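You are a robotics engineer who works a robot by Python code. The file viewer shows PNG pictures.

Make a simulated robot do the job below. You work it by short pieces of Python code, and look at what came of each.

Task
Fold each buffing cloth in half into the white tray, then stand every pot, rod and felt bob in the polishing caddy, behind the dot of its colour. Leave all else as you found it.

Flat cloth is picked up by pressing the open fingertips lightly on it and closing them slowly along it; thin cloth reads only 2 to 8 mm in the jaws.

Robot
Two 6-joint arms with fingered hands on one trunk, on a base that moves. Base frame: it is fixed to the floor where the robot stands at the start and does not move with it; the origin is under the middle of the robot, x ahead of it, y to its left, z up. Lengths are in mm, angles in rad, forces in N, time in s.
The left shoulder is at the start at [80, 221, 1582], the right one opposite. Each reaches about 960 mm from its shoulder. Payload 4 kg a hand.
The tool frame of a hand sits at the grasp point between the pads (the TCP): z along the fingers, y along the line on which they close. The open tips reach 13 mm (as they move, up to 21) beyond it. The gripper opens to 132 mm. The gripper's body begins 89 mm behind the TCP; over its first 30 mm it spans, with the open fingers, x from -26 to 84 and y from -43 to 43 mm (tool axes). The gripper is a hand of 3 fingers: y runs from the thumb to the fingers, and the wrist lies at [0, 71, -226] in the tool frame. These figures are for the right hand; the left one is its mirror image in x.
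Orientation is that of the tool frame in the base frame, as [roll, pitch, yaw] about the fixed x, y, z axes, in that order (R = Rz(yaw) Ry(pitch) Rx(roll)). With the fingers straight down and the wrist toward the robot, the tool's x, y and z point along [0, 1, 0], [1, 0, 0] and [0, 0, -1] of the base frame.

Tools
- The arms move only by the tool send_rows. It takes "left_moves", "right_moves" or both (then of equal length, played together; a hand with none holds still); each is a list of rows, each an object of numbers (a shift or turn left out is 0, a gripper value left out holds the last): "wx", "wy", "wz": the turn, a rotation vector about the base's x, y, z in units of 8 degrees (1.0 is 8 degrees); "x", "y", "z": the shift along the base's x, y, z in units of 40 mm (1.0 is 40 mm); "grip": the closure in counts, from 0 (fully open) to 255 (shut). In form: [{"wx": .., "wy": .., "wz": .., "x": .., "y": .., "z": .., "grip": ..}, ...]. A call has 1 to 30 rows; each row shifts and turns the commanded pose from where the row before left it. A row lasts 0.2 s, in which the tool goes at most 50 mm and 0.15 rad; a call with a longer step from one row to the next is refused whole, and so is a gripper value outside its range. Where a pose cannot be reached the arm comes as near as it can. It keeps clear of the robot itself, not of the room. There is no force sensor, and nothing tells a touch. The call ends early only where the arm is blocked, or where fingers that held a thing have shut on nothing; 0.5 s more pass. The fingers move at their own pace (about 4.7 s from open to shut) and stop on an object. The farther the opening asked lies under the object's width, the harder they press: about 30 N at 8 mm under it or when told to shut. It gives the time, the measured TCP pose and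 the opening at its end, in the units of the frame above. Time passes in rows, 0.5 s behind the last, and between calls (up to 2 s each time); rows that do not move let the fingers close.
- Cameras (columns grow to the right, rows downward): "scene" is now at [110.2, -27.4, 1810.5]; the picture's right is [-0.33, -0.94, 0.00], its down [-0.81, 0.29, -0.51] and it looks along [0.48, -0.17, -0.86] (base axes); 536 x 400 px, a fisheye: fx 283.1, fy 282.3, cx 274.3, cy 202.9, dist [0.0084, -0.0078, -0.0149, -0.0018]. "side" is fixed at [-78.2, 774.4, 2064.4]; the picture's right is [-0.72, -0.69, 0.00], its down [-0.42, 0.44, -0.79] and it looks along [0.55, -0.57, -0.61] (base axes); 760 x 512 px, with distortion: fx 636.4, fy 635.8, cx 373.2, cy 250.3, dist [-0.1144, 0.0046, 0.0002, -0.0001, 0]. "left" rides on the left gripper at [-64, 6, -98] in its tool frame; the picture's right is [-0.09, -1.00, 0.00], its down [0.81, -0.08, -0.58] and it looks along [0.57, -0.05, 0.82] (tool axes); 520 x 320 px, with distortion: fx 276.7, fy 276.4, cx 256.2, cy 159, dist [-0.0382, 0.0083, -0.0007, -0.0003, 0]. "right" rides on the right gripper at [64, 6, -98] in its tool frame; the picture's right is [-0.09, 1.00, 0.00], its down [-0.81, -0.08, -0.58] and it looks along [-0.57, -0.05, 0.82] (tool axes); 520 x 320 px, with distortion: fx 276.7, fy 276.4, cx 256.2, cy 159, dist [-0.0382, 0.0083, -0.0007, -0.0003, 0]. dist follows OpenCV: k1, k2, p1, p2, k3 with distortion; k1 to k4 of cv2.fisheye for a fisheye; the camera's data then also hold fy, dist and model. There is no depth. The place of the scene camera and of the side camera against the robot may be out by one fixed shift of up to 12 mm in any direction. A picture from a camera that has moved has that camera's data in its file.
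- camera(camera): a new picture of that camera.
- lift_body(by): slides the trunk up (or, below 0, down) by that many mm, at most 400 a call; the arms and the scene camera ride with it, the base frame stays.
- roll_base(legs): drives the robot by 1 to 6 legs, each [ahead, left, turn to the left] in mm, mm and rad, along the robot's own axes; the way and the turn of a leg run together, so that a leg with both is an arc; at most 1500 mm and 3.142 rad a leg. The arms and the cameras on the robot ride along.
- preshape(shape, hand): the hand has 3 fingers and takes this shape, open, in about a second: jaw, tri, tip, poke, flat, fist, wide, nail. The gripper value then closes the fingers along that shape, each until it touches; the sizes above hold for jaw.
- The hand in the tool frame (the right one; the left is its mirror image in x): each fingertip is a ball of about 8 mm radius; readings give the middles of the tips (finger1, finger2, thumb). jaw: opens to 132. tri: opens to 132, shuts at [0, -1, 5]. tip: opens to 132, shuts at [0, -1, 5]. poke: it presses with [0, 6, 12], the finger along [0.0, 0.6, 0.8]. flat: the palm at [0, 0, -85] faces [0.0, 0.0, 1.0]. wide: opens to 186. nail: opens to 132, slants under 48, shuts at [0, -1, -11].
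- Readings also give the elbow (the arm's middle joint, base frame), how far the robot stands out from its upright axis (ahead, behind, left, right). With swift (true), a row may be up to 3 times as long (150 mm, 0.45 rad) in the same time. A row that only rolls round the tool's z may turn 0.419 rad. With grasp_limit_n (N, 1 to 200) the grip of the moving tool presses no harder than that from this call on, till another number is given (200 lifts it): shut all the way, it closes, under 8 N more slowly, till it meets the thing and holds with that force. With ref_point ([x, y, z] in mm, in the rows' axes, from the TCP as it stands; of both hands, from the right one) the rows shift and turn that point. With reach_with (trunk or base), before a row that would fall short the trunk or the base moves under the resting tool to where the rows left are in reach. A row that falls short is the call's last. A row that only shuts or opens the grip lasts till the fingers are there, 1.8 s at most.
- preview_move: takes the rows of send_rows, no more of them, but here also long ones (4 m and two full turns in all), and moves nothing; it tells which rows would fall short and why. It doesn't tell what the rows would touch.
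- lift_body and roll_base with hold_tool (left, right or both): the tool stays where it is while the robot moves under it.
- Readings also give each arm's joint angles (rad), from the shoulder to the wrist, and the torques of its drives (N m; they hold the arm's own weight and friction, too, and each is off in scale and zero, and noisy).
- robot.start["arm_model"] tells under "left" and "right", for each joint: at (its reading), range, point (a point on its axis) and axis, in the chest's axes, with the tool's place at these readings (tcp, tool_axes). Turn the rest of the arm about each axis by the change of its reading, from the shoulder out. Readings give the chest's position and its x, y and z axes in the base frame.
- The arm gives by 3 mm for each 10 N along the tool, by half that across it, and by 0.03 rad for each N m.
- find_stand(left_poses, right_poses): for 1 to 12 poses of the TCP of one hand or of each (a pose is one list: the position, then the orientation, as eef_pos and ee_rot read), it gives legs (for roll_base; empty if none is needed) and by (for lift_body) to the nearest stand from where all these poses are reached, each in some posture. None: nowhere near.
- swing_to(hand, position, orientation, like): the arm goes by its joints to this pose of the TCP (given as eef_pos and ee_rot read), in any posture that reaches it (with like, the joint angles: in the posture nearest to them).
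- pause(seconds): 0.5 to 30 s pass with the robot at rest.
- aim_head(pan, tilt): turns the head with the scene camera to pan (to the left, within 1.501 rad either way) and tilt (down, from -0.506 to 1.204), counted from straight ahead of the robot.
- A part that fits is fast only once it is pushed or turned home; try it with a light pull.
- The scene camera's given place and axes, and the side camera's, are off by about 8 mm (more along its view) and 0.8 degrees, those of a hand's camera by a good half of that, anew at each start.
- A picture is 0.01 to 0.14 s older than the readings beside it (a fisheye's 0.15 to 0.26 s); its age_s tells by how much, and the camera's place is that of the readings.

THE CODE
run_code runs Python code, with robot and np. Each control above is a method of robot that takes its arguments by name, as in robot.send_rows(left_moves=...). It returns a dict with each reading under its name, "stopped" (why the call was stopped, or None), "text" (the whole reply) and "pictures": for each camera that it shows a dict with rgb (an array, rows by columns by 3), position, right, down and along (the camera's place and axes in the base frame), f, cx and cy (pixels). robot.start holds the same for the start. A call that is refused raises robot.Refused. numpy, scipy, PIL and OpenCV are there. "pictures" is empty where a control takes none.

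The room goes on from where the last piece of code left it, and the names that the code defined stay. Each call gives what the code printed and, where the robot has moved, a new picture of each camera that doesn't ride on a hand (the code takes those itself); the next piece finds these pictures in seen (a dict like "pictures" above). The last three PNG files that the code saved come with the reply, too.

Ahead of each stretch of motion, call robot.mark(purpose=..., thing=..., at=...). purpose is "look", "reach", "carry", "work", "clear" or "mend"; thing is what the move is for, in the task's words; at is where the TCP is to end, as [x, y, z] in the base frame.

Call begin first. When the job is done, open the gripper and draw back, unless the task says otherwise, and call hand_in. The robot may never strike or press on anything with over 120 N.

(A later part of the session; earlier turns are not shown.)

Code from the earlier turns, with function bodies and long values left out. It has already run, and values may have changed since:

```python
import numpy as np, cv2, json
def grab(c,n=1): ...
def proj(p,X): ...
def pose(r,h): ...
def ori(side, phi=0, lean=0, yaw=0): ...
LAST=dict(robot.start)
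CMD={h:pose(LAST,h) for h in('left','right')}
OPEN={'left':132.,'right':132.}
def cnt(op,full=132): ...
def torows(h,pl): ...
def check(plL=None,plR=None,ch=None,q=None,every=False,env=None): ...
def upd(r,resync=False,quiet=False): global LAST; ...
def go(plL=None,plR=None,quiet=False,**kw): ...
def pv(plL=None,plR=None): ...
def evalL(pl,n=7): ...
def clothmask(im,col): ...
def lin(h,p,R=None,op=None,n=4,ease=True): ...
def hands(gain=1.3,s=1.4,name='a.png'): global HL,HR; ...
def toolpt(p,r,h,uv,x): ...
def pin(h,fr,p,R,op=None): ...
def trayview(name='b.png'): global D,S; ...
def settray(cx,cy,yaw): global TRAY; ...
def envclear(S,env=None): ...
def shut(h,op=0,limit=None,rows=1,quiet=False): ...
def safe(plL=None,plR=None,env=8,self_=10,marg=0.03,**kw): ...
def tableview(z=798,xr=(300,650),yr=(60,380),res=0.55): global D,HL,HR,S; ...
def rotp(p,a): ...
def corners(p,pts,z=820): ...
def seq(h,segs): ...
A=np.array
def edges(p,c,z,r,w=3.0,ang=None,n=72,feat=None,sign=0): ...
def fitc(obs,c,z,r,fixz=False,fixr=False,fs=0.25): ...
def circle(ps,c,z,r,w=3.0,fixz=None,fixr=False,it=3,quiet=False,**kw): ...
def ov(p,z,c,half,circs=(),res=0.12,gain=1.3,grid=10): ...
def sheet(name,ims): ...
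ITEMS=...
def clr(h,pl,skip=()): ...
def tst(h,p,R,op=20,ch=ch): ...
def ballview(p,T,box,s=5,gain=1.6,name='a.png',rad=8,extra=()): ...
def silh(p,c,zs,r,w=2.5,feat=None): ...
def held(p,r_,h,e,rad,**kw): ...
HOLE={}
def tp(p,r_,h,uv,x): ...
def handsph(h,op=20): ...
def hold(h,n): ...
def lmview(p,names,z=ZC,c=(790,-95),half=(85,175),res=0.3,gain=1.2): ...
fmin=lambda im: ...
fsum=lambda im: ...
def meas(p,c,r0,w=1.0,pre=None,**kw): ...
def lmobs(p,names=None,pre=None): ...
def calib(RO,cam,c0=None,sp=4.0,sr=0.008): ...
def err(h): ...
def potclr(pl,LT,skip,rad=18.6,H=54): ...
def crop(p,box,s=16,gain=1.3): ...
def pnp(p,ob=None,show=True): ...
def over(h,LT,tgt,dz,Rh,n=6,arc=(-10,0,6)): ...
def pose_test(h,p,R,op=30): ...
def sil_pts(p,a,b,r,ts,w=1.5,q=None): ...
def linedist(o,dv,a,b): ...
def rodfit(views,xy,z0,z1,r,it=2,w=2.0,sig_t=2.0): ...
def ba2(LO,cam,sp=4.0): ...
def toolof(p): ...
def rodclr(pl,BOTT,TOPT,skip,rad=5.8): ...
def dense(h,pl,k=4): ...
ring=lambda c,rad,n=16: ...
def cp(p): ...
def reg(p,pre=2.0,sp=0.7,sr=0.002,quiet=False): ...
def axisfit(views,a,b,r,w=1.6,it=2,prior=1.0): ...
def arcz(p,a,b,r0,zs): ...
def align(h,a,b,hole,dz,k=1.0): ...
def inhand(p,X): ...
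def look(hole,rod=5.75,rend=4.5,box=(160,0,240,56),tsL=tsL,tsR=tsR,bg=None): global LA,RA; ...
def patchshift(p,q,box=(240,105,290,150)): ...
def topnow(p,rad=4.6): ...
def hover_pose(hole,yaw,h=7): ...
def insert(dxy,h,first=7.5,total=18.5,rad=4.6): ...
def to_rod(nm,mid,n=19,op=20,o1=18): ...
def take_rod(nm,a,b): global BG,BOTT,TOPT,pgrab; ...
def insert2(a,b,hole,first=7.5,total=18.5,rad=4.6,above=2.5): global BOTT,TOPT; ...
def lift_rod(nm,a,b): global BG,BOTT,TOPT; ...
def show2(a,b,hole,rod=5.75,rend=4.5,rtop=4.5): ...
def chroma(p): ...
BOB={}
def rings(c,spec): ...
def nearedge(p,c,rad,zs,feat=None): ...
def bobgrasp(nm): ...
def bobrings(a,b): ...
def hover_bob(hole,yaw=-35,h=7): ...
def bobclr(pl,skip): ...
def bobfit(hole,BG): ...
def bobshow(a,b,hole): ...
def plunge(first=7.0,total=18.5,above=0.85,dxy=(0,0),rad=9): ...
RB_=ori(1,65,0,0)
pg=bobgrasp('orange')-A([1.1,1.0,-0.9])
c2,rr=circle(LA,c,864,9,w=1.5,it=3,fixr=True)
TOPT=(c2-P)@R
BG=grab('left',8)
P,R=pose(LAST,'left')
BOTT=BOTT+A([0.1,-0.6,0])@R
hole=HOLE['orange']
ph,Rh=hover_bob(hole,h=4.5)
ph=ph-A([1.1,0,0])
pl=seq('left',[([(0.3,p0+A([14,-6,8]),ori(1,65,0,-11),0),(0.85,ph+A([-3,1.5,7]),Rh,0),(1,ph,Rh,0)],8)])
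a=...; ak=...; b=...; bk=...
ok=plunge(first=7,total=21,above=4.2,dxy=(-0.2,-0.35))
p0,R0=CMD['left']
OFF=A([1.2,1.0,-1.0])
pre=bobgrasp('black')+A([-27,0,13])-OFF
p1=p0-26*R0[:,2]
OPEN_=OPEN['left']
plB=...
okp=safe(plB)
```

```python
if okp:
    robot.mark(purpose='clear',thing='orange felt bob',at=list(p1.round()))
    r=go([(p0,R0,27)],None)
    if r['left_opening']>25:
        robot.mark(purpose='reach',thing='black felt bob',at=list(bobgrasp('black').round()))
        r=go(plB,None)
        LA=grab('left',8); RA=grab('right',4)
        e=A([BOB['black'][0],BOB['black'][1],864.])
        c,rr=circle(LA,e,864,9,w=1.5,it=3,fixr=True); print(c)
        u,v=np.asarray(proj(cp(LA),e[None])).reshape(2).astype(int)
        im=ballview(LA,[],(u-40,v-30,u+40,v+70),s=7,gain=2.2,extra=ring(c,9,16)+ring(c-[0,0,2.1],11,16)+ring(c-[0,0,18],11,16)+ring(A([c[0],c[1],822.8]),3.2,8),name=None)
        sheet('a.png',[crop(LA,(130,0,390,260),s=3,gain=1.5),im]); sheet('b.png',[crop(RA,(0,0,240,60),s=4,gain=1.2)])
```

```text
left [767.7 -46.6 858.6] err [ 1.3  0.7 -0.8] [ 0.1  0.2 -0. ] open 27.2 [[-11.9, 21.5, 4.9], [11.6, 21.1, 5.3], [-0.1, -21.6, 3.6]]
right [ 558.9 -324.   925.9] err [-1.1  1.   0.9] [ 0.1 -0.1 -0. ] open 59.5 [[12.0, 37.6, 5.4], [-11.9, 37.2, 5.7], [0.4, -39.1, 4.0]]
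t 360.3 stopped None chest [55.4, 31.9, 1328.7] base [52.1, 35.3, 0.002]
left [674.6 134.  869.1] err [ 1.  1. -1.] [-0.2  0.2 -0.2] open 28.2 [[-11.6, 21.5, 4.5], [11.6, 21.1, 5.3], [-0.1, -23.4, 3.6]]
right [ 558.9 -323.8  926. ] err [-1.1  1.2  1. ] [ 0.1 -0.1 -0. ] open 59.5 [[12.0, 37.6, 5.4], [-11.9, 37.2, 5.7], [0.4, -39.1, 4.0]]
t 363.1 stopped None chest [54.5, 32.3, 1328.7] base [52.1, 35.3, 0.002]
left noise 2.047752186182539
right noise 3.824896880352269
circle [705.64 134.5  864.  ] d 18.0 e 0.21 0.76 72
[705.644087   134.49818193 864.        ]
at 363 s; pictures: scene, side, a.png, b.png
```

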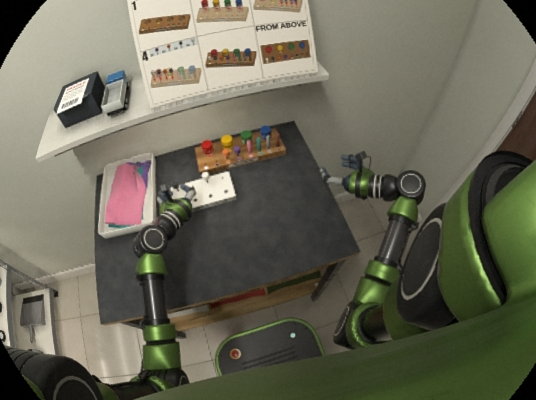

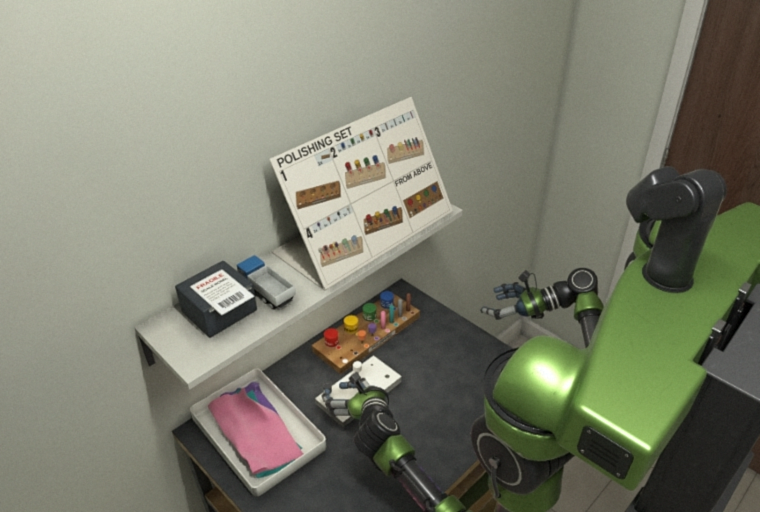

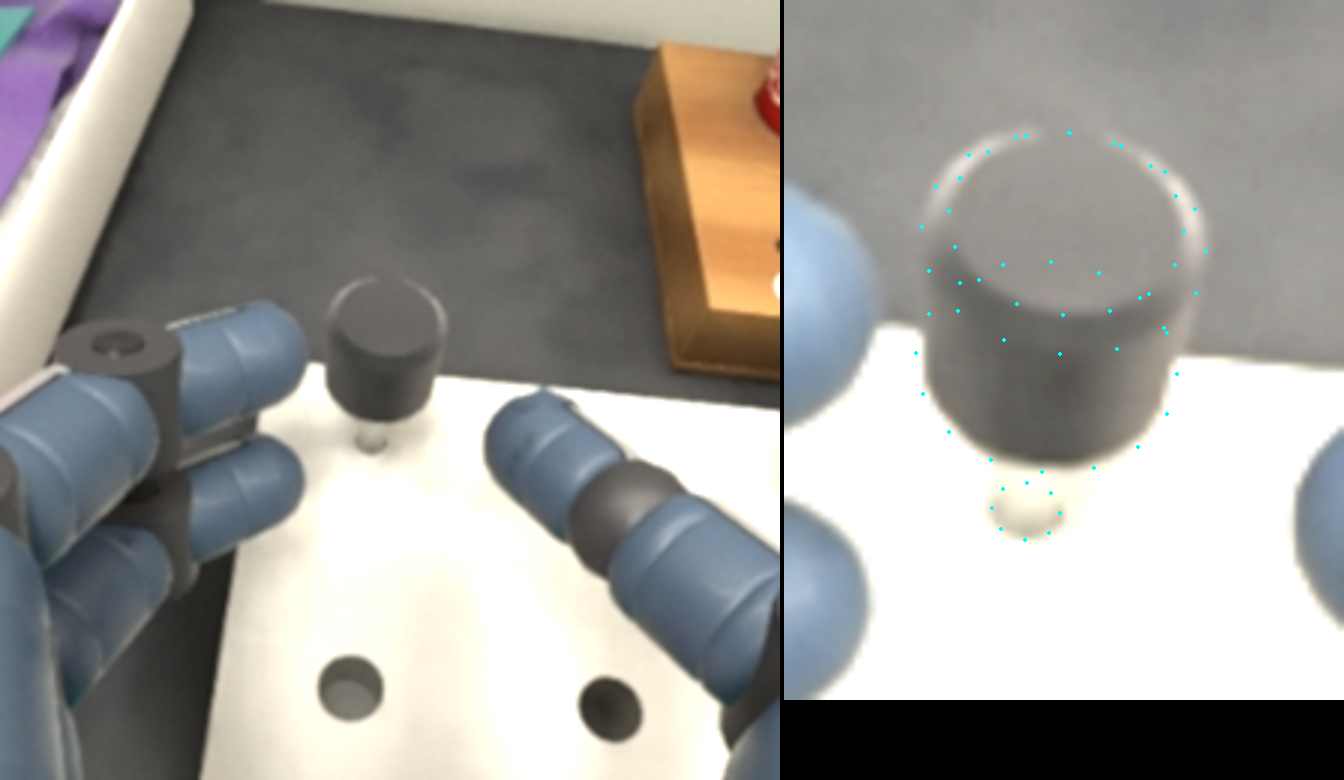

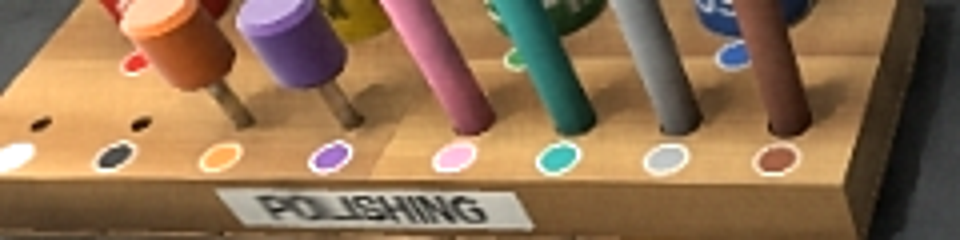

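```python
BOB['black']=c.copy()
def takebob(nm):
    global pg,c,c2,LA,TOPT,BOTT
    pg=bobgrasp(nm)-A([0.8,0.55,-0.9])
    pl=seq('left',[([(1,pg,RB_,28)],3)])
    print(clr('left',pl,skip=('b'+nm,)))
    if not safe(pl): return False
    r=go(pl,None)
    L0=grab('left',6); P,R=pose(LAST,'left')
    c,rr=circle(L0,BOB[nm],864,9,w=1.5,it=3,fixr=True); d=c-A([0,0,9.9])-P; print('bob-TCP',d.round(2))
    im0=ballview(L0,[],(200,80,320,220),s=6,gain=1.4,extra=ring(c,9,16)+ring(c-[0,0,2.1],11,16),name=None)
    if np.abs(d-A([4.3,0,-2])).max()>1.0: sheet('a.png',[im0]); return False
    r=go([(pg,RB_,20),(pg,RB_,0)],None,grasp_limit_n=8)
    LA=grab('left',6); P,R=pose(LAST,'left')
    c2,rr=circle(LA,c,864,9,w=1.5,it=3,fixr=True); print('shift',(c2-c).round(2),'bob-TCP',(c2-A([0,0,9.9])-P).round(2))
    TOPT=(c2-P)@R; BOTT=(A([c[0],c[1],804.])-P)@R
    sheet('a.png',[im0,ballview(LA,[],(200,80,320,220),s=6,gain=1.4,extra=ring(c2,9,16)+ring(c2-[0,0,2.1],11,16)+ring(A([c2[0],c2[1],822.8]),3,10),name=None)])
    return True
print(takebob('black'))
```

```text
(42.1, 'bwhite', 'sph', 16, 'row', 2)
{'eL': (14, 'rackb', 'row', 2), 'eR': (126, 'tab', 'row', 0), 'self': (252, 33, 32, 'row', 2), 'mL': (0.77, 'row', 0), 'mR': (0.23, 'row', 0), 'dq': (0.05, 1)} steps [(12, 0.0)]
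left [702.  134.9 856.4] err [ 1.4  1.4 -0.6] [-0.2  0.2 -0.2] open 28.2 [[-11.6, 21.5, 4.5], [11.6, 21.1, 5.3], [-0.1, -23.4, 3.6]]
right [ 558.8 -323.8  926.1] err [-1.2  1.2  1.1] [ 0.1 -0.1 -0. ] open 59.5 [[12.0, 37.6, 5.4], [-11.9, 37.2, 5.7], [0.4, -39.1, 4.0]]
t 364.2 stopped None chest [54.6, 32.2, 1328.7] base [52.1, 35.3, 0.002]
left noise 2.0762317373214225
circle [705.57 134.53 864.  ] d 18.0 e 0.19 0.96 72
bob-TCP [ 3.57 -0.37 -2.3 ]
left [702.2 134.7 856.4] err [ 1.6  1.2 -0.6] [-0.2  0.2 -0.2] open 20.2 [[-11.1, 16.6, 4.3], [12.1, 18.0, 4.7], [-0.1, -16.9, 2.6]]
right [ 558.9 -323.8  926. ] err [-1.1  1.2  1. ] [ 0.1 -0.1 -0. ] open 59.5 [[12.0, 37.6, 5.4], [-11.9, 37.2, 5.7], [0.4, -39.1, 4.0]]
t 365.3 stopped None chest [54.6, 32.3, 1328.7] base [52.1, 35.3, 0.002]
left noise 7.038092835606419
circle [705.82 135.37 864.  ] d 18.0 e 0.11 0.93 72
shift [0.25 0.84 0.  ] bob-TCP [ 3.62  0.67 -2.3 ]
True
at 365 s; pictures: scene, side, a.png
```

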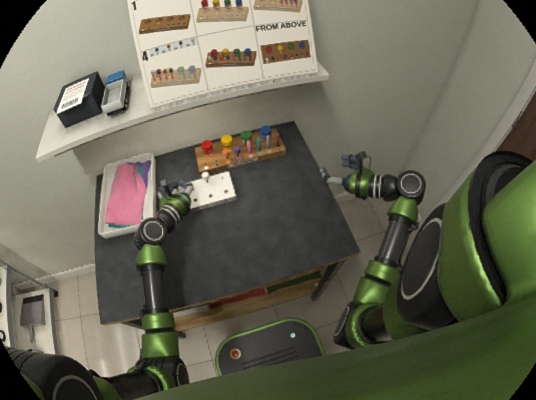

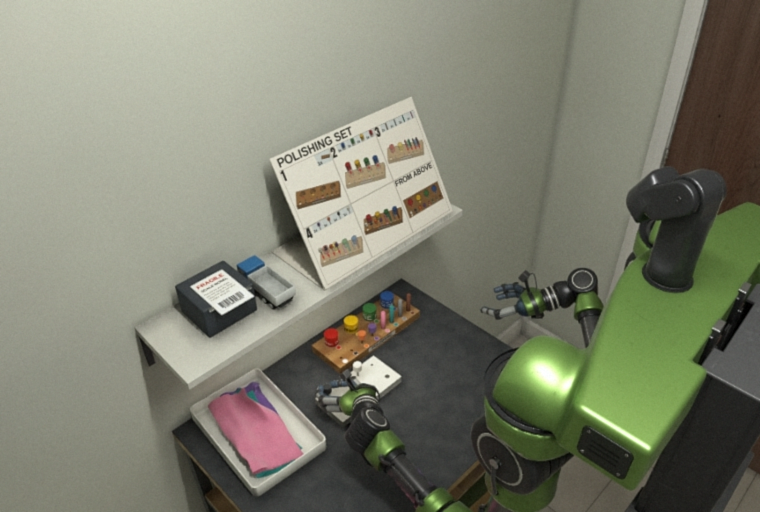

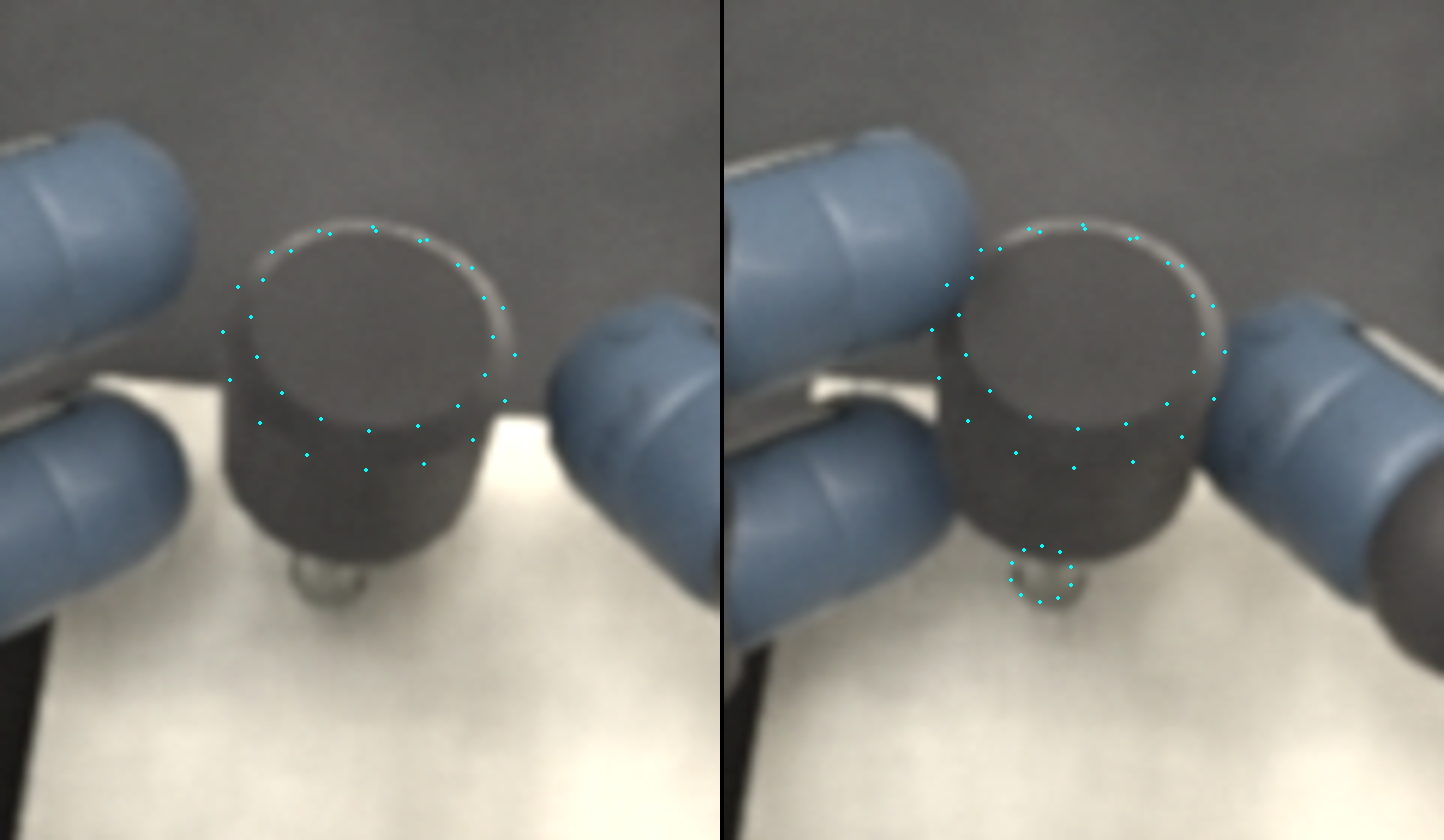

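```python
def liftbob(nm,dy=0):
    global BG,ak,bk,a,b,P,R
    robot.mark(purpose='carry',thing=nm+' felt bob',at=[round(HOLE[nm][0]-4),round(HOLE[nm][1]+2),859])
    pl=seq('left',[([(0.25,pg+A([0,dy,6]),RB_,0),(1,pg+A([0,dy,29]),RB_,0)],4)])
    r=go(pl,None)
    BG=grab('left',8); P,R=pose(LAST,'left'); ak=P+R@BOTT; bk=P+R@TOPT
    print(ak,bk,topnow(BG,9))
    a,b=axisfit([(BG,np.linspace(0.06,0.45,12))],ak,bk,2.9,prior=0.1,w=1.4); print((a-ak).round(2),(b-bk).round(2))
    sheet('a.png',[ballview(BG,[],(200,80,320,220),s=6,gain=1.3,extra=bobrings(ak,bk),name=None),ballview(BG,[],(235,165,275,205),s=18,gain=1.2,extra=ring(ak,2.2,10)+ring(ak+(bk-ak)*14/60,2.9,10),name=None)])
liftbob('black',-0.3)
```

```text
left [701.9 134.5 884.6] err [ 1.3  1.3 -1.4] [-0.2  0.3 -0.2] open 20.2 [[-11.1, 16.6, 4.3], [12.1, 18.0, 4.7], [-0.1, -16.9, 2.6]]
right [ 558.9 -323.8  926. ] err [-1.1  1.2  1. ] [ 0.1 -0.1 -0. ] open 59.5 [[12.0, 37.6, 5.4], [-11.9, 37.2, 5.7], [0.4, -39.1, 4.0]]
t 366.7 stopped None chest [54.7, 32.2, 1328.7] base [52.1, 35.3, 0.002]
left noise 4.4684624061186415
[705.164676   134.32771066 832.19336712] [705.53069712 135.16659887 892.19274905] [-0.07  0.09]
bottom [704.67 133.54 832.19] top [705.53 135.3  892.19] d [5.69] e 0.04 [24]
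[-0.5  -0.79  0.  ] [0.   0.13 0.  ]
at 367 s; pictures: scene, side, a.png
```

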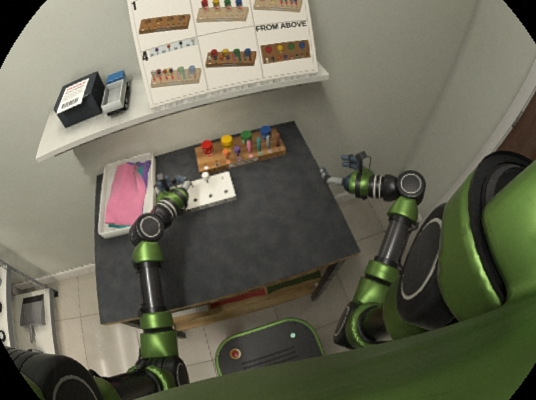

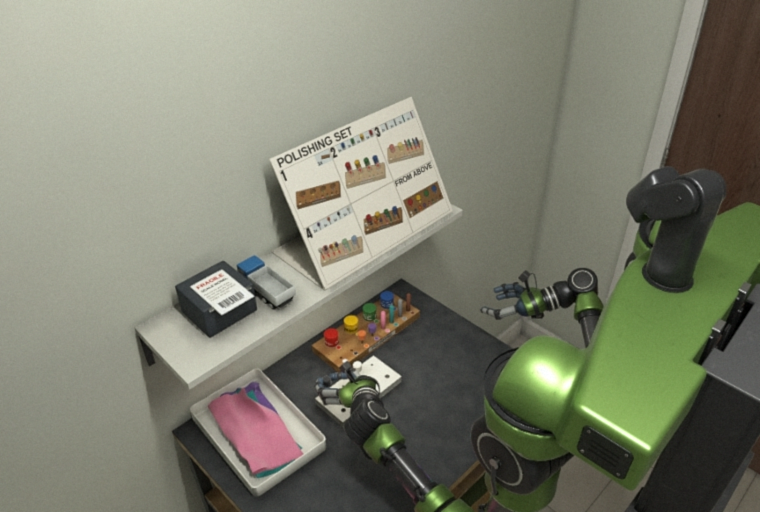

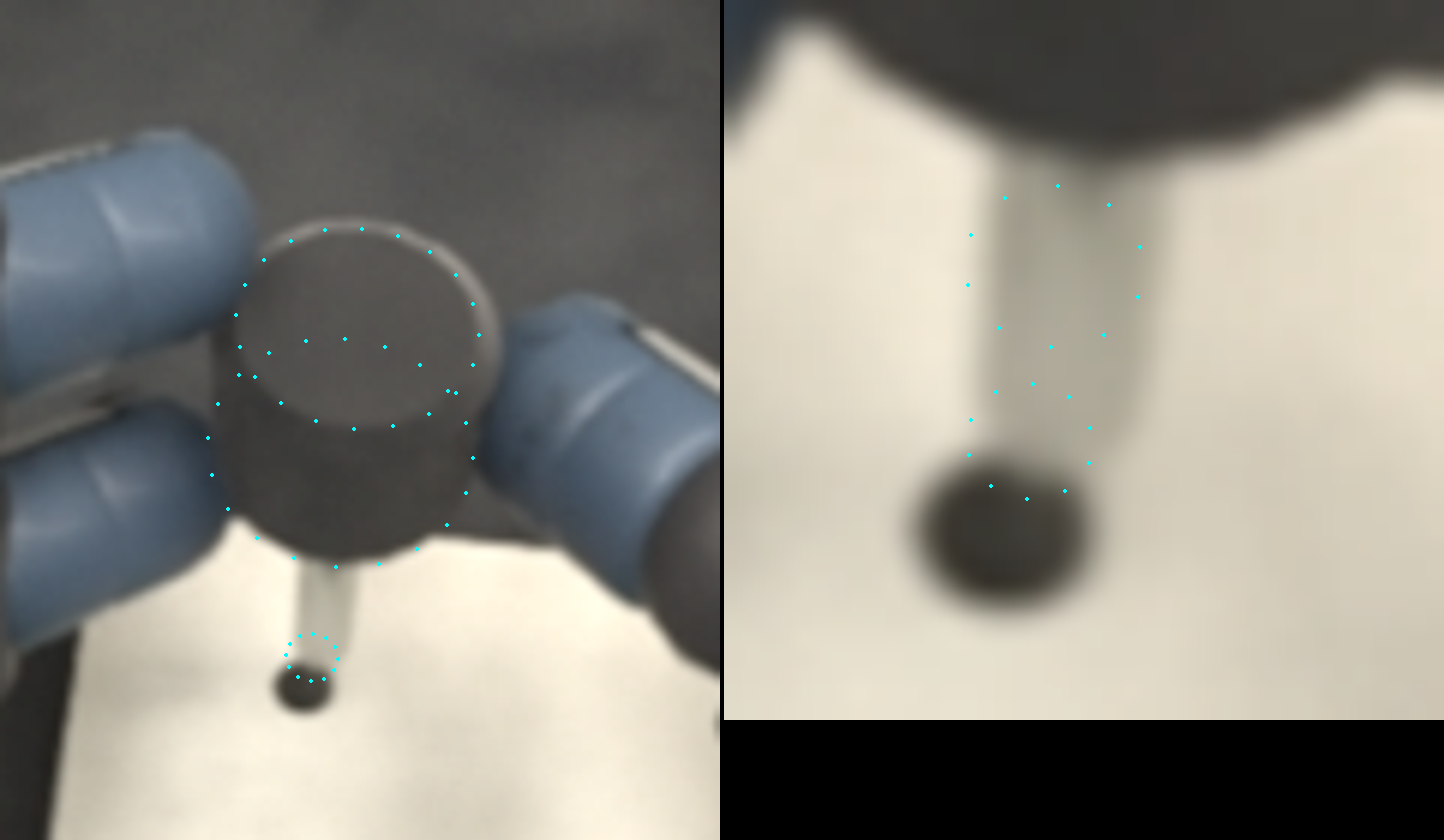

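```python
BOTT=BOTT+A([0.8,-1.1,0])@R; TOPT=TOPT+A([0.3,0.05,0])@R
ITEMS.pop('bblack',None)
hole=HOLE['black']; ph,Rh=hover_bob(hole,h=4.8); ph=ph-A([1.1,0.3,0])
p0=CMD['left'][0]
pl=seq('left',[([(0.22,p0+A([17,-20,9]),ori(1,65,0,-8),0),(0.55,A([751,45,896.]),ori(1,65,0,-22),0),(0.88,ph+A([-2,4,7]),Rh,0),(1,ph,Rh,0)],10)])
c1,c2_=clr('left',pl),bobclr(pl,())
print(ph,c1,c2_,[round(float((q[0]+q[1]@BOTT)[2]),1) for q in pl])
if c1[0]>8 and c2_[0]>4 and safe(pl):
    r=go(pl,None)
    LA=grab('left',6); RA=grab('right',6); reg(LA); reg(RA)
    a,b,ak,bk=bobfit(hole,BG); bobshow(ak,bk,hole); print(err('left'))
```

```text
[767.76717852 -10.511404   885.56419187] (17.8, 'borange', 'sph', 12, 'row', 9) (5.1, 'caddy', 9) [837.2, 841.2, 842.8, 843.3, 843.6, 843.4, 842.4, 840.7, 837.7, 833.1]
{'eL': (36, 'caddy', 'row', 9), 'eR': (126, 'tab', 'row', 0), 'self': (250, 33, 32, 'row', 4), 'mL': (0.77, 'row', 8), 'mR': (0.23, 'row', 0), 'dq': (0.09, 4)} steps [(31, 0.092)]
left [769.1  -9.9 884.3] err [ 1.3  0.6 -1.3] [ 0.  -0.2 -0. ] open 20.2 [[-11.1, 16.6, 4.3], [12.1, 18.0, 4.7], [-0.1, -16.9, 2.6]]
right [ 558.8 -323.9  926. ] err [-1.2  1.1  1. ] [ 0.1 -0.1 -0. ] open 59.5 [[12.0, 37.6, 5.4], [-11.9, 37.2, 5.7], [0.4, -39.1, 4.0]]
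t 369.2 stopped None chest [55.4, 32.0, 1328.7] base [52.1, 35.3, 0.002]
left noise 3.1843350535351074
right noise 4.478339326170119
reg left ['hwhite', 'dwhite', 'hblack', 'dblack', 'dpurple', 'dpink', 'dteal', 'dgrey', 'dgreenW'] [ 0.29  0.63 -0.  ] [0.04 0.05 0.09] rms px 0.12
reg right ['hwhite', 'hblack', 'dorange', 'dpink', 'dgrey'] [-0.04  0.68 -0.26] [-0.03  0.01  0.08] rms px 0.12
kinematic [0.29 0.06 4.34] [1.000e-01 4.000e-02 6.438e+01] shoulder now/then [-0.13 -0.08] [ 0.14 -0.25]
bottom [773.34 -11.29 831.88] top [772.94 -11.02 891.91] d [5.85 5.88] e 0.06 [24, 16]
fit [ 0.57 -0.11  4.34] [ 0.17  0.16 64.38] end -2.0000000000000036 0.3999999999999808
[ 1.33282148  0.611404   -1.26419187]
at 369 s; pictures: scene, side, a.png
```

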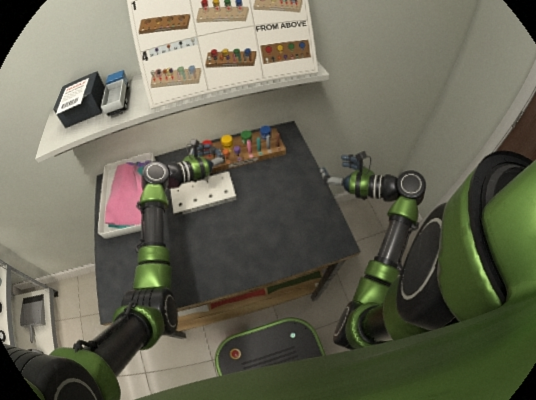

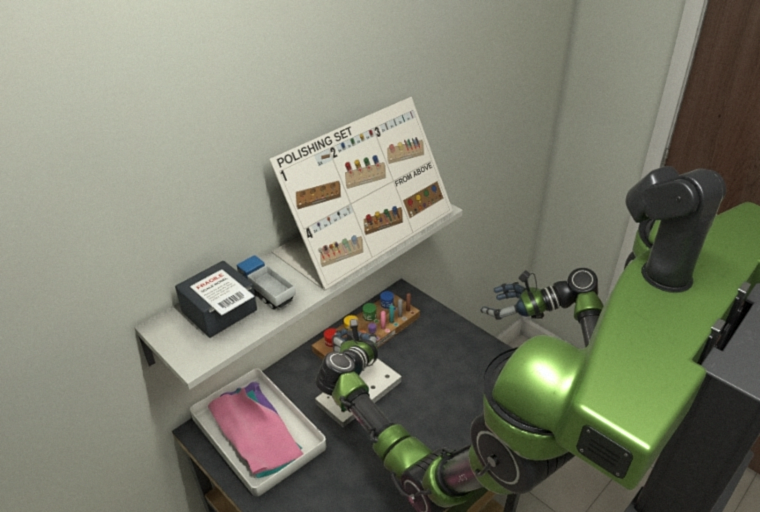

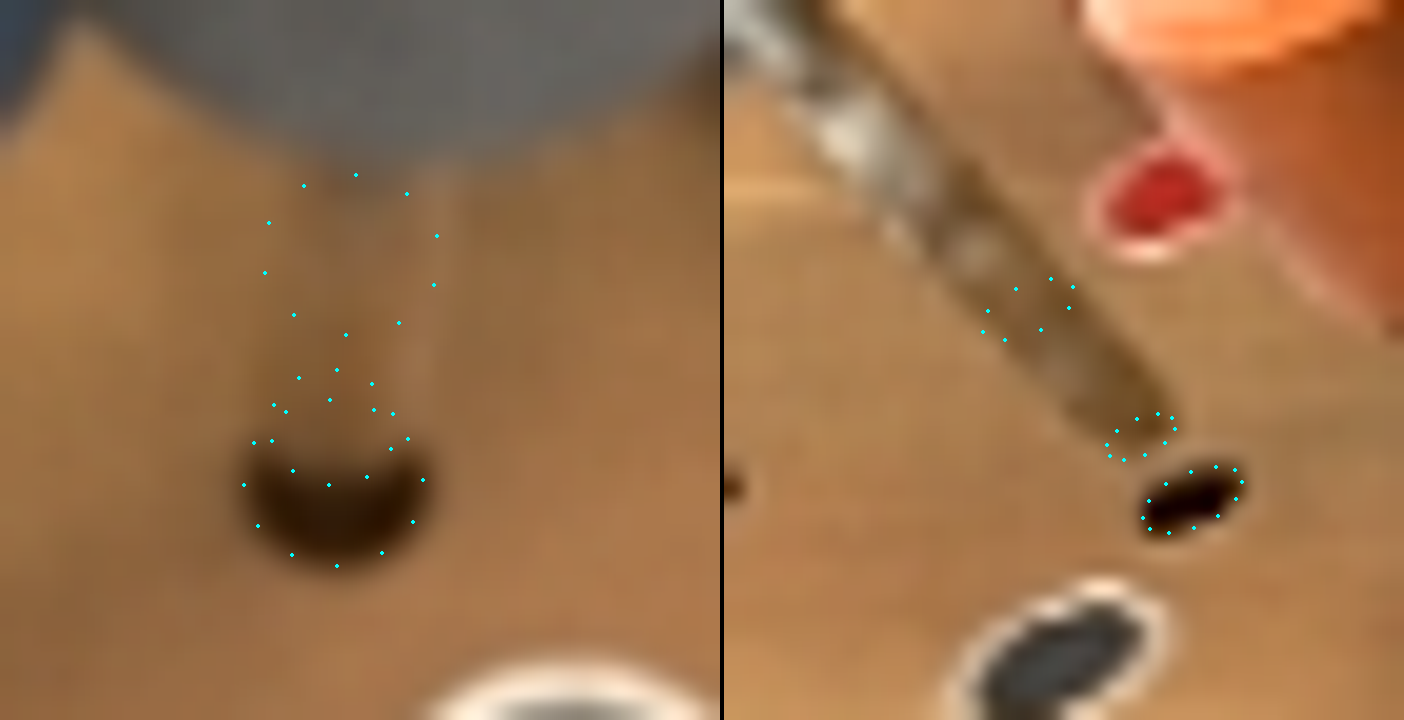

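```python
p0,R0=CMD['left']; P,R=pose(LAST,'left')
for dz in (-15,-20,-25.4):
    for op in (20,27):
        q=[(P+A([-0.6,0,dz]),R,op)]
        print(dz,op,clr('left',q),clr('left',q,skip=('borange',)))
print(np.array(handsph('left',20)).round(0))
pw=P+A([0,0,-25.4]); print('white top in tool',(A([703,34.7,864])-pw)@R)
LA2=crop(LA,(0,0,520,320),s=2,gain=1.4); sheet('a.png',[LA2])
```

```text
-15 20 (5.3, 'borange', 'sph', 12, 'row', 0) (22.5, 'bwhite', 'sph', 19, 'row', 0)
-15 27 (3.7, 'borange', 'sph', 12, 'row', 0) (21.2, 'pred', 'sph', 6, 'row', 0)
-20 20 (5.3, 'borange', 'sph', 12, 'row', 0) (17.7, 'bwhite', 'sph', 19, 'row', 0)
-20 27 (3.7, 'borange', 'sph', 12, 'row', 0) (17.7, 'bwhite', 'sph', 19, 'row', 0)
-25.4 20 (5.3, 'borange', 'sph', 12, 'row', 0) (12.6, 'bwhite', 'sph', 19, 'row', 0)
-25.4 27 (3.7, 'borange', 'sph', 12, 'row', 0) (12.6, 'bwhite', 'sph', 19, 'row', 0)
[[  12.   18.    5.    8.]
 [  12.   24.   -4.    8.]
 [  12.   31.  -14.    9.]
 [  12.   37.  -28.   10.]
 [  12.   42.  -43.   12.]
 [  12.   35.  -66.   13.]
 [ -12.   18.    5.    8.]
 [ -12.   24.   -4.    8.]
 [ -12.   31.  -14.    9.]
 [ -12.   37.  -28.   10.]
 [ -12.   42.  -43.   12.]
 [ -12.   35.  -66.   13.]
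 [   0.  -18.    4.    8.]
 [   0.  -24.   -4.    8.]
 [   0.  -31.  -13.    9.]
 [   0.  -39.  -28.   10.]
 [   0.  -47.  -42.   12.]
 [   0.  -39.  -66.   13.]
 [   0.   20. -102.   27.]
 [   0.  -20. -102.   27.]
 [   0.    5. -135.   44.]
 [   0.   10. -150.   46.]
 [   0.   28. -174.   44.]
 [ -66.    6. -108.   22.]
 [ -45.    6. -125.   18.]]
white top in tool [ 29.43708007  -1.23462063 -74.27189259]
at 369 s; pictures: a.png
```

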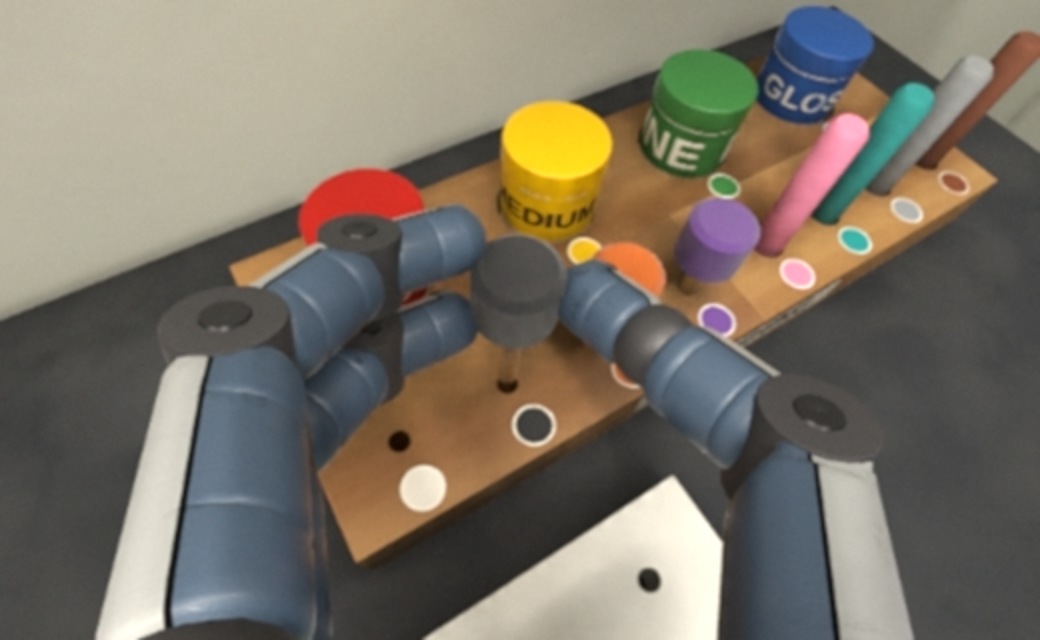

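```python
ok=plunge(first=7,total=20.5,above=4.35,dxy=(-0.75,0.15)); print(ok)
```

```text
left noise 2.134761174470105
top in hand [-0.04  0.19] [-0.23  0.28] err [ 1.3  0.6 -1.3] [ 1.6  0.2 -0.7] [-0.04, 19.72, -0.72, 8.03, 0.83, 0.31, -0.17]
left [768.1  -9.4 860.1] err [ 1.3  0.6 -0.6] [-0.1 -0.1  0. ] open 20.0 [[-12.1, 18.0, 5.1], [12.1, 18.0, 4.7], [-0.1, -16.9, 2.6]]
right [ 558.8 -323.9  926. ] err [-1.2  1.1  1. ] [ 0.1 -0.1 -0. ] open 59.5 [[12.0, 37.6, 5.4], [-11.9, 37.2, 5.7], [0.4, -39.1, 4.0]]
t 371.8 stopped None chest [55.4, 32.1, 1328.7] base [52.1, 35.3, 0.002]
left noise 3.5629496640825176
right noise 3.7903387555399077
top in hand [0.09 0.76] err [ 1.3  0.6 -0.6] [-1.19, 20.42, -0.79, 8.08, 0.85, 0.25, -0.26]
True
at 372 s; pictures: scene, side, a.png
```

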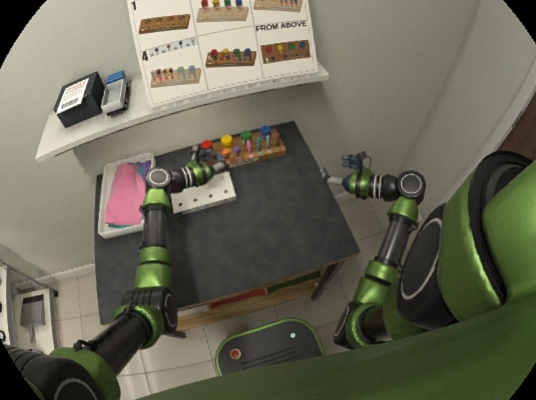

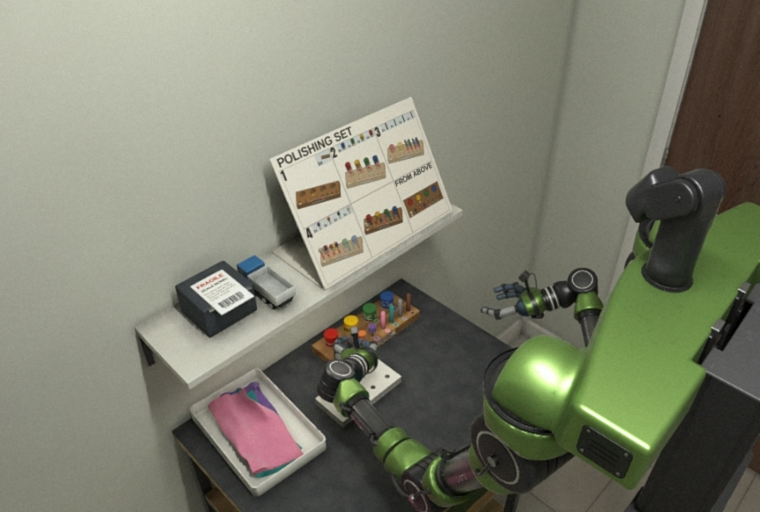

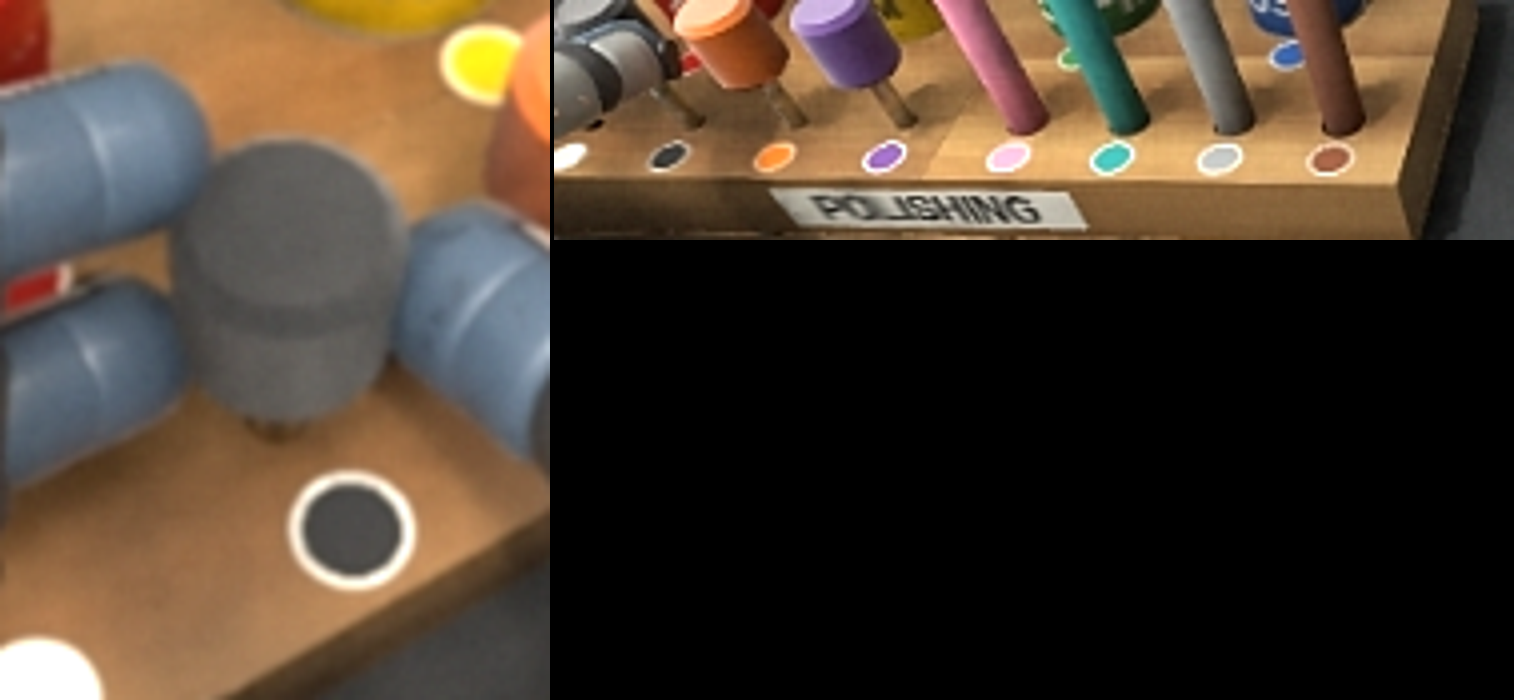

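```python
ITEMS['bblack']=[HOLE['black'][0],HOLE['black'][1],11,866]
p0,R0=CMD['left']; OFF=A([1.2,1.0,-1.0])
pre=bobgrasp('white')+A([-27,0,13])-OFF
p1=p0-26*R0[:,2]
print('release',clr('left',[(p0,R0,27)],skip=('bblack',)))
OPEN_=OPEN['left']; OPEN['left']=27
plB=seq('left',[([(1,p1,R0,27)],2,False),([(0.35,A([718,20,893.]),ori(1,65,0,-23),28),(0.7,A([683,31,889.]),ori(1,65,0,-8),28),(1,pre,RB_,28)],7)])
OPEN['left']=OPEN_
for q in plB: print(q[0].round(0),clr('left',[q]))
cB=clr('left',dense(plB)[3:] if False else plB[1:])
if cB[0]>7 and safe(plB):
    robot.mark(purpose='clear',thing='black felt bob',at=list(p1.round()))
    r=go([(p0,R0,27)],None)
    if r['left_opening']>25:
        robot.mark(purpose='reach',thing='white felt bob',at=list(bobgrasp('white').round()))
        r=go(plB,None)
        LA=grab('left',8); RA=grab('right',4)
        e=A([BOB['white'][0],BOB['white'][1],864.])
        c,rr=circle(LA,e,864,9,w=1.5,it=3,fixr=True); print(c)
        cs,rr=circle(LA,e,861.9,11,w=1.5,it=3,fixr=True)
        u,v=np.asarray(proj(cp(LA),e[None])).reshape(2).astype(int)
        im=ballview(LA,[],(u-40,v-30,u+40,v+70),s=7,gain=1.0,extra=ring(c,9,16)+ring(c-[0,0,2.1],11,16)+ring(c-[0,0,18],11,16)+ring(A([c[0],c[1],822.8]),3.2,8),name=None)
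        sheet('a.png',[crop(LA,(130,0,390,260),s=3,gain=1.2),im]); sheet('b.png',[crop(RA,(0,0,240,60),s=4,gain=1.2)])
```

```text
release (4.5, 'borange', 'sph', 12, 'row', 0)
[757.  -3. 866.] (4.7, 'bblack', 'sph', 6, 'row', 0)
[747.   3. 872.] (13.4, 'bblack', 'sph', 6, 'row', 0)
[740.   9. 881.] (23.3, 'bwhite', 'sph', 2, 'row', 0)
[728.  16. 890.] (17.8, 'bwhite', 'sph', 1, 'row', 0)
[712.  22. 893.] (8.4, 'bwhite', 'sph', 0, 'row', 0)
[692.  29. 891.] (6.2, 'bwhite', 'sph', 0, 'row', 0)
[680.  32. 887.] (11.5, 'bwhite', 'sph', 0, 'row', 0)
[673.  33. 878.] (16.2, 'bwhite', 'sph', 0, 'row', 0)
[671.  33. 870.] (15.9, 'bwhite', 'sph', 6, 'row', 0)
at 372 s; pictures: none, as the robot has not moved
```

```python
OPEN['left']=27
plB=seq('left',[([(1,p1,R0,27)],2,False),([(0.35,A([718,20,897.]),ori(1,65,0,-23),28),(0.7,A([681,31,894.]),ori(1,65,0,-8),28),(1,pre,RB_,28)],7)])
OPEN['left']=OPEN_
cB=clr('left',plB[1:]); print(cB)
if cB[0]>8 and safe(plB):
    robot.mark(purpose='clear',thing='black felt bob',at=list(p1.round()))
    r=go([(p0,R0,27)],None)
    if r['left_opening']>25:
        robot.mark(purpose='reach',thing='white felt bob',at=list(bobgrasp('white').round()))
        r=go(plB,None)
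        LA=grab('left',8); RA=grab('right',4)
        e=A([BOB['white'][0],BOB['white'][1],864.])
        c,rr=circle(LA,e,864,9,w=1.5,it=3,fixr=True); print(c)
        cs,rr=circle(LA,e,861.9,11,w=1.5,it=3,fixr=True)
        u,v=np.asarray(proj(cp(LA),e[None])).reshape(2).astype(int)
        im=ballview(LA,[],(u-40,v-30,u+40,v+70),s=7,gain=1.0,extra=ring(c,9,16)+ring(c-[0,0,2.1],11,16)+ring(c-[0,0,18],11,16)+ring(A([c[0],c[1],822.8]),3.2,8),name=None)
        sheet('a.png',[crop(LA,(130,0,390,260),s=3,gain=1.2),im]); sheet('b.png',[crop(RA,(0,0,240,60),s=4,gain=1.2)])
```

```text
(10.7, 'bwhite', 'sph', 0, 'row', 4)
{'eL': (17, 'caddy', 'row', 0), 'eR': (126, 'tab', 'row', 0), 'self': (242, 33, 32, 'row', 4), 'mL': (0.76, 'row', 1), 'mR': (0.23, 'row', 0), 'dq': (0.16, 6)} steps [(22, 0.133)]
left [768.3  -9.7 859.9] err [ 1.5  0.3 -0.8] [-0.1 -0.1  0. ] open 26.2 [[-11.5, 20.8, 5.1], [12.1, 21.3, 6.2], [-0.4, -20.6, 4.0]]
right [ 558.9 -323.9  925.9] err [-1.1  1.1  0.9] [ 0.1 -0.1 -0. ] open 59.5 [[12.0, 37.6, 5.4], [-11.9, 37.2, 5.7], [0.4, -39.1, 4.0]]
t 372.9 stopped None chest [55.4, 32.0, 1328.7] base [52.1, 35.3, 0.002]
left [672.1  33.8 869.2] err [ 1.5  0.5 -0.9] [-0.  -0.2 -0. ] open 28.2 [[-11.8, 21.9, 4.8], [12.1, 21.3, 6.2], [0.9, -22.9, 3.5]]
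right [ 558.9 -323.9  926. ] err [-1.1  1.1  1. ] [ 0.1 -0.1 -0. ] open 59.5 [[12.0, 37.6, 5.4], [-11.9, 37.2, 5.7], [0.4, -39.1, 4.0]]
t 375.3 stopped None chest [54.5, 32.0, 1328.7] base [52.1, 35.3, 0.002]
left noise 3.264862623286474
right noise 3.719805691889577
circle [703.39  34.5  864.  ] d 18.0 e 0.19 0.72 72
[703.38793284  34.49504374 864.        ]
circle [703.31  34.59 861.9 ] d 22.0 e 0.1 0.99 72
at 375 s; pictures: scene, side, a.png, b.png
```

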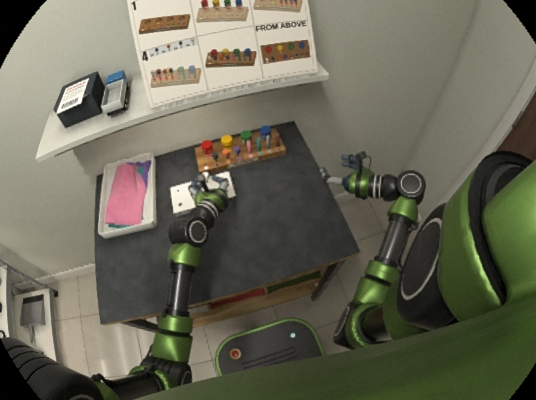

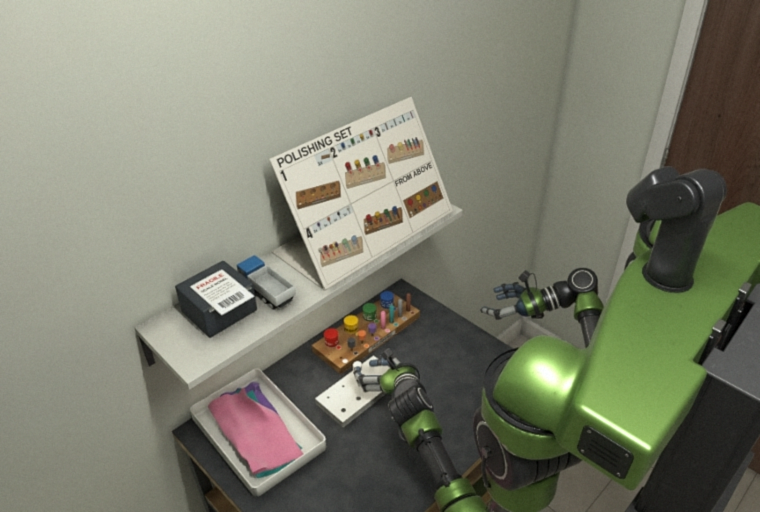

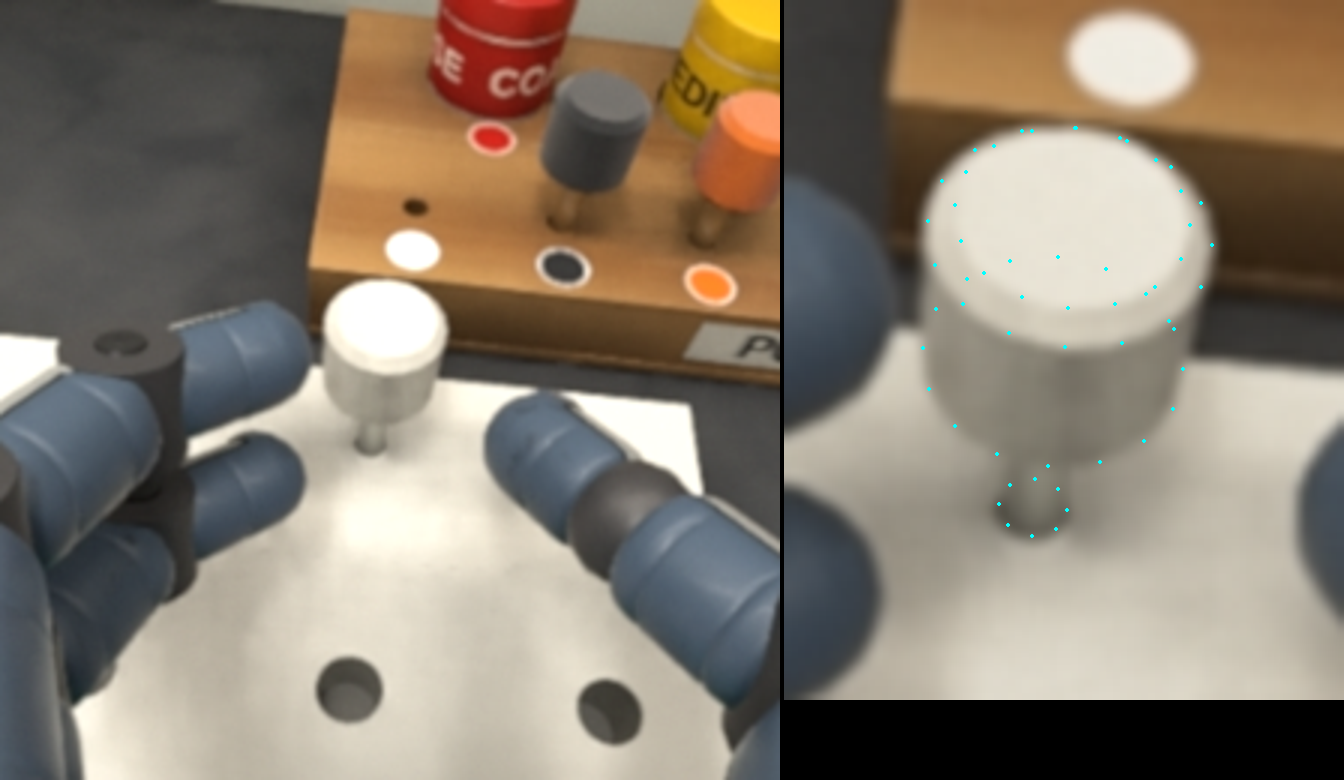

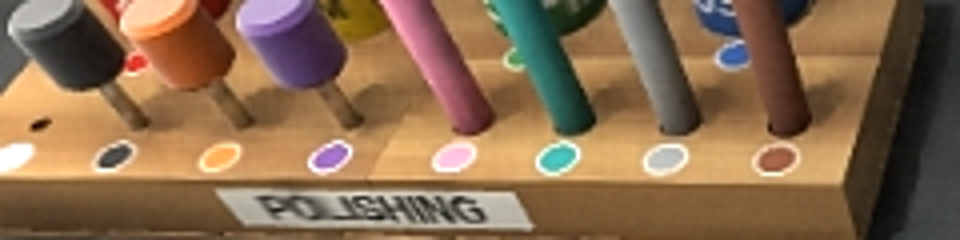

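```python
BOB['white']=c.copy()
print(takebob('white'))
```

```text
(54.8, 'bblack', 'sph', 12, 'row', 2)
{'eL': (14, 'rackb', 'row', 2), 'eR': (126, 'tab', 'row', 0), 'self': (239, 33, 32, 'row', 2), 'mL': (0.84, 'row', 0), 'mR': (0.23, 'row', 0), 'dq': (0.05, 1)} steps [(13, 0.0)]
left [699.2  34.3 856.4] err [ 0.8  0.8 -0.6] [-0.  -0.2 -0. ] open 28.2 [[-11.8, 21.9, 4.8], [12.1, 21.3, 6.2], [0.9, -22.9, 3.5]]
right [ 558.8 -324.   926. ] err [-1.2  1.   1. ] [ 0.1 -0.1 -0. ] open 59.5 [[12.0, 37.6, 5.4], [-11.9, 37.2, 5.7], [0.4, -39.1, 4.0]]
t 376.5 stopped None chest [54.7, 31.9, 1328.7] base [52.1, 35.3, 0.002]
left noise 2.2935157722341017
circle [703.6  34.4 864. ] d 18.0 e 0.22 0.71 72
bob-TCP [ 4.4  0.1 -2.3]
left [699.4  34.6 856.3] err [ 1.   1.1 -0.7] [-0.  -0.2 -0. ] open 20.0 [[-12.2, 17.1, 4.7], [12.4, 17.4, 4.4], [-0.1, -17.4, 3.6]]
right [ 558.8 -323.9  926. ] err [-1.2  1.1  1. ] [ 0.1 -0.1 -0. ] open 59.5 [[12.0, 37.6, 5.4], [-11.9, 37.2, 5.7], [0.4, -39.1, 4.0]]
t 377.8 stopped None chest [54.7, 32.0, 1328.7] base [52.1, 35.3, 0.002]
left noise 3.2043316169953626
circle [703.43  34.66 864.  ] d 18.0 e 0.18 0.62 72
shift [-0.17  0.26  0.  ] bob-TCP [ 4.03  0.06 -2.2 ]
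True
at 378 s; pictures: scene, side, a.png
```

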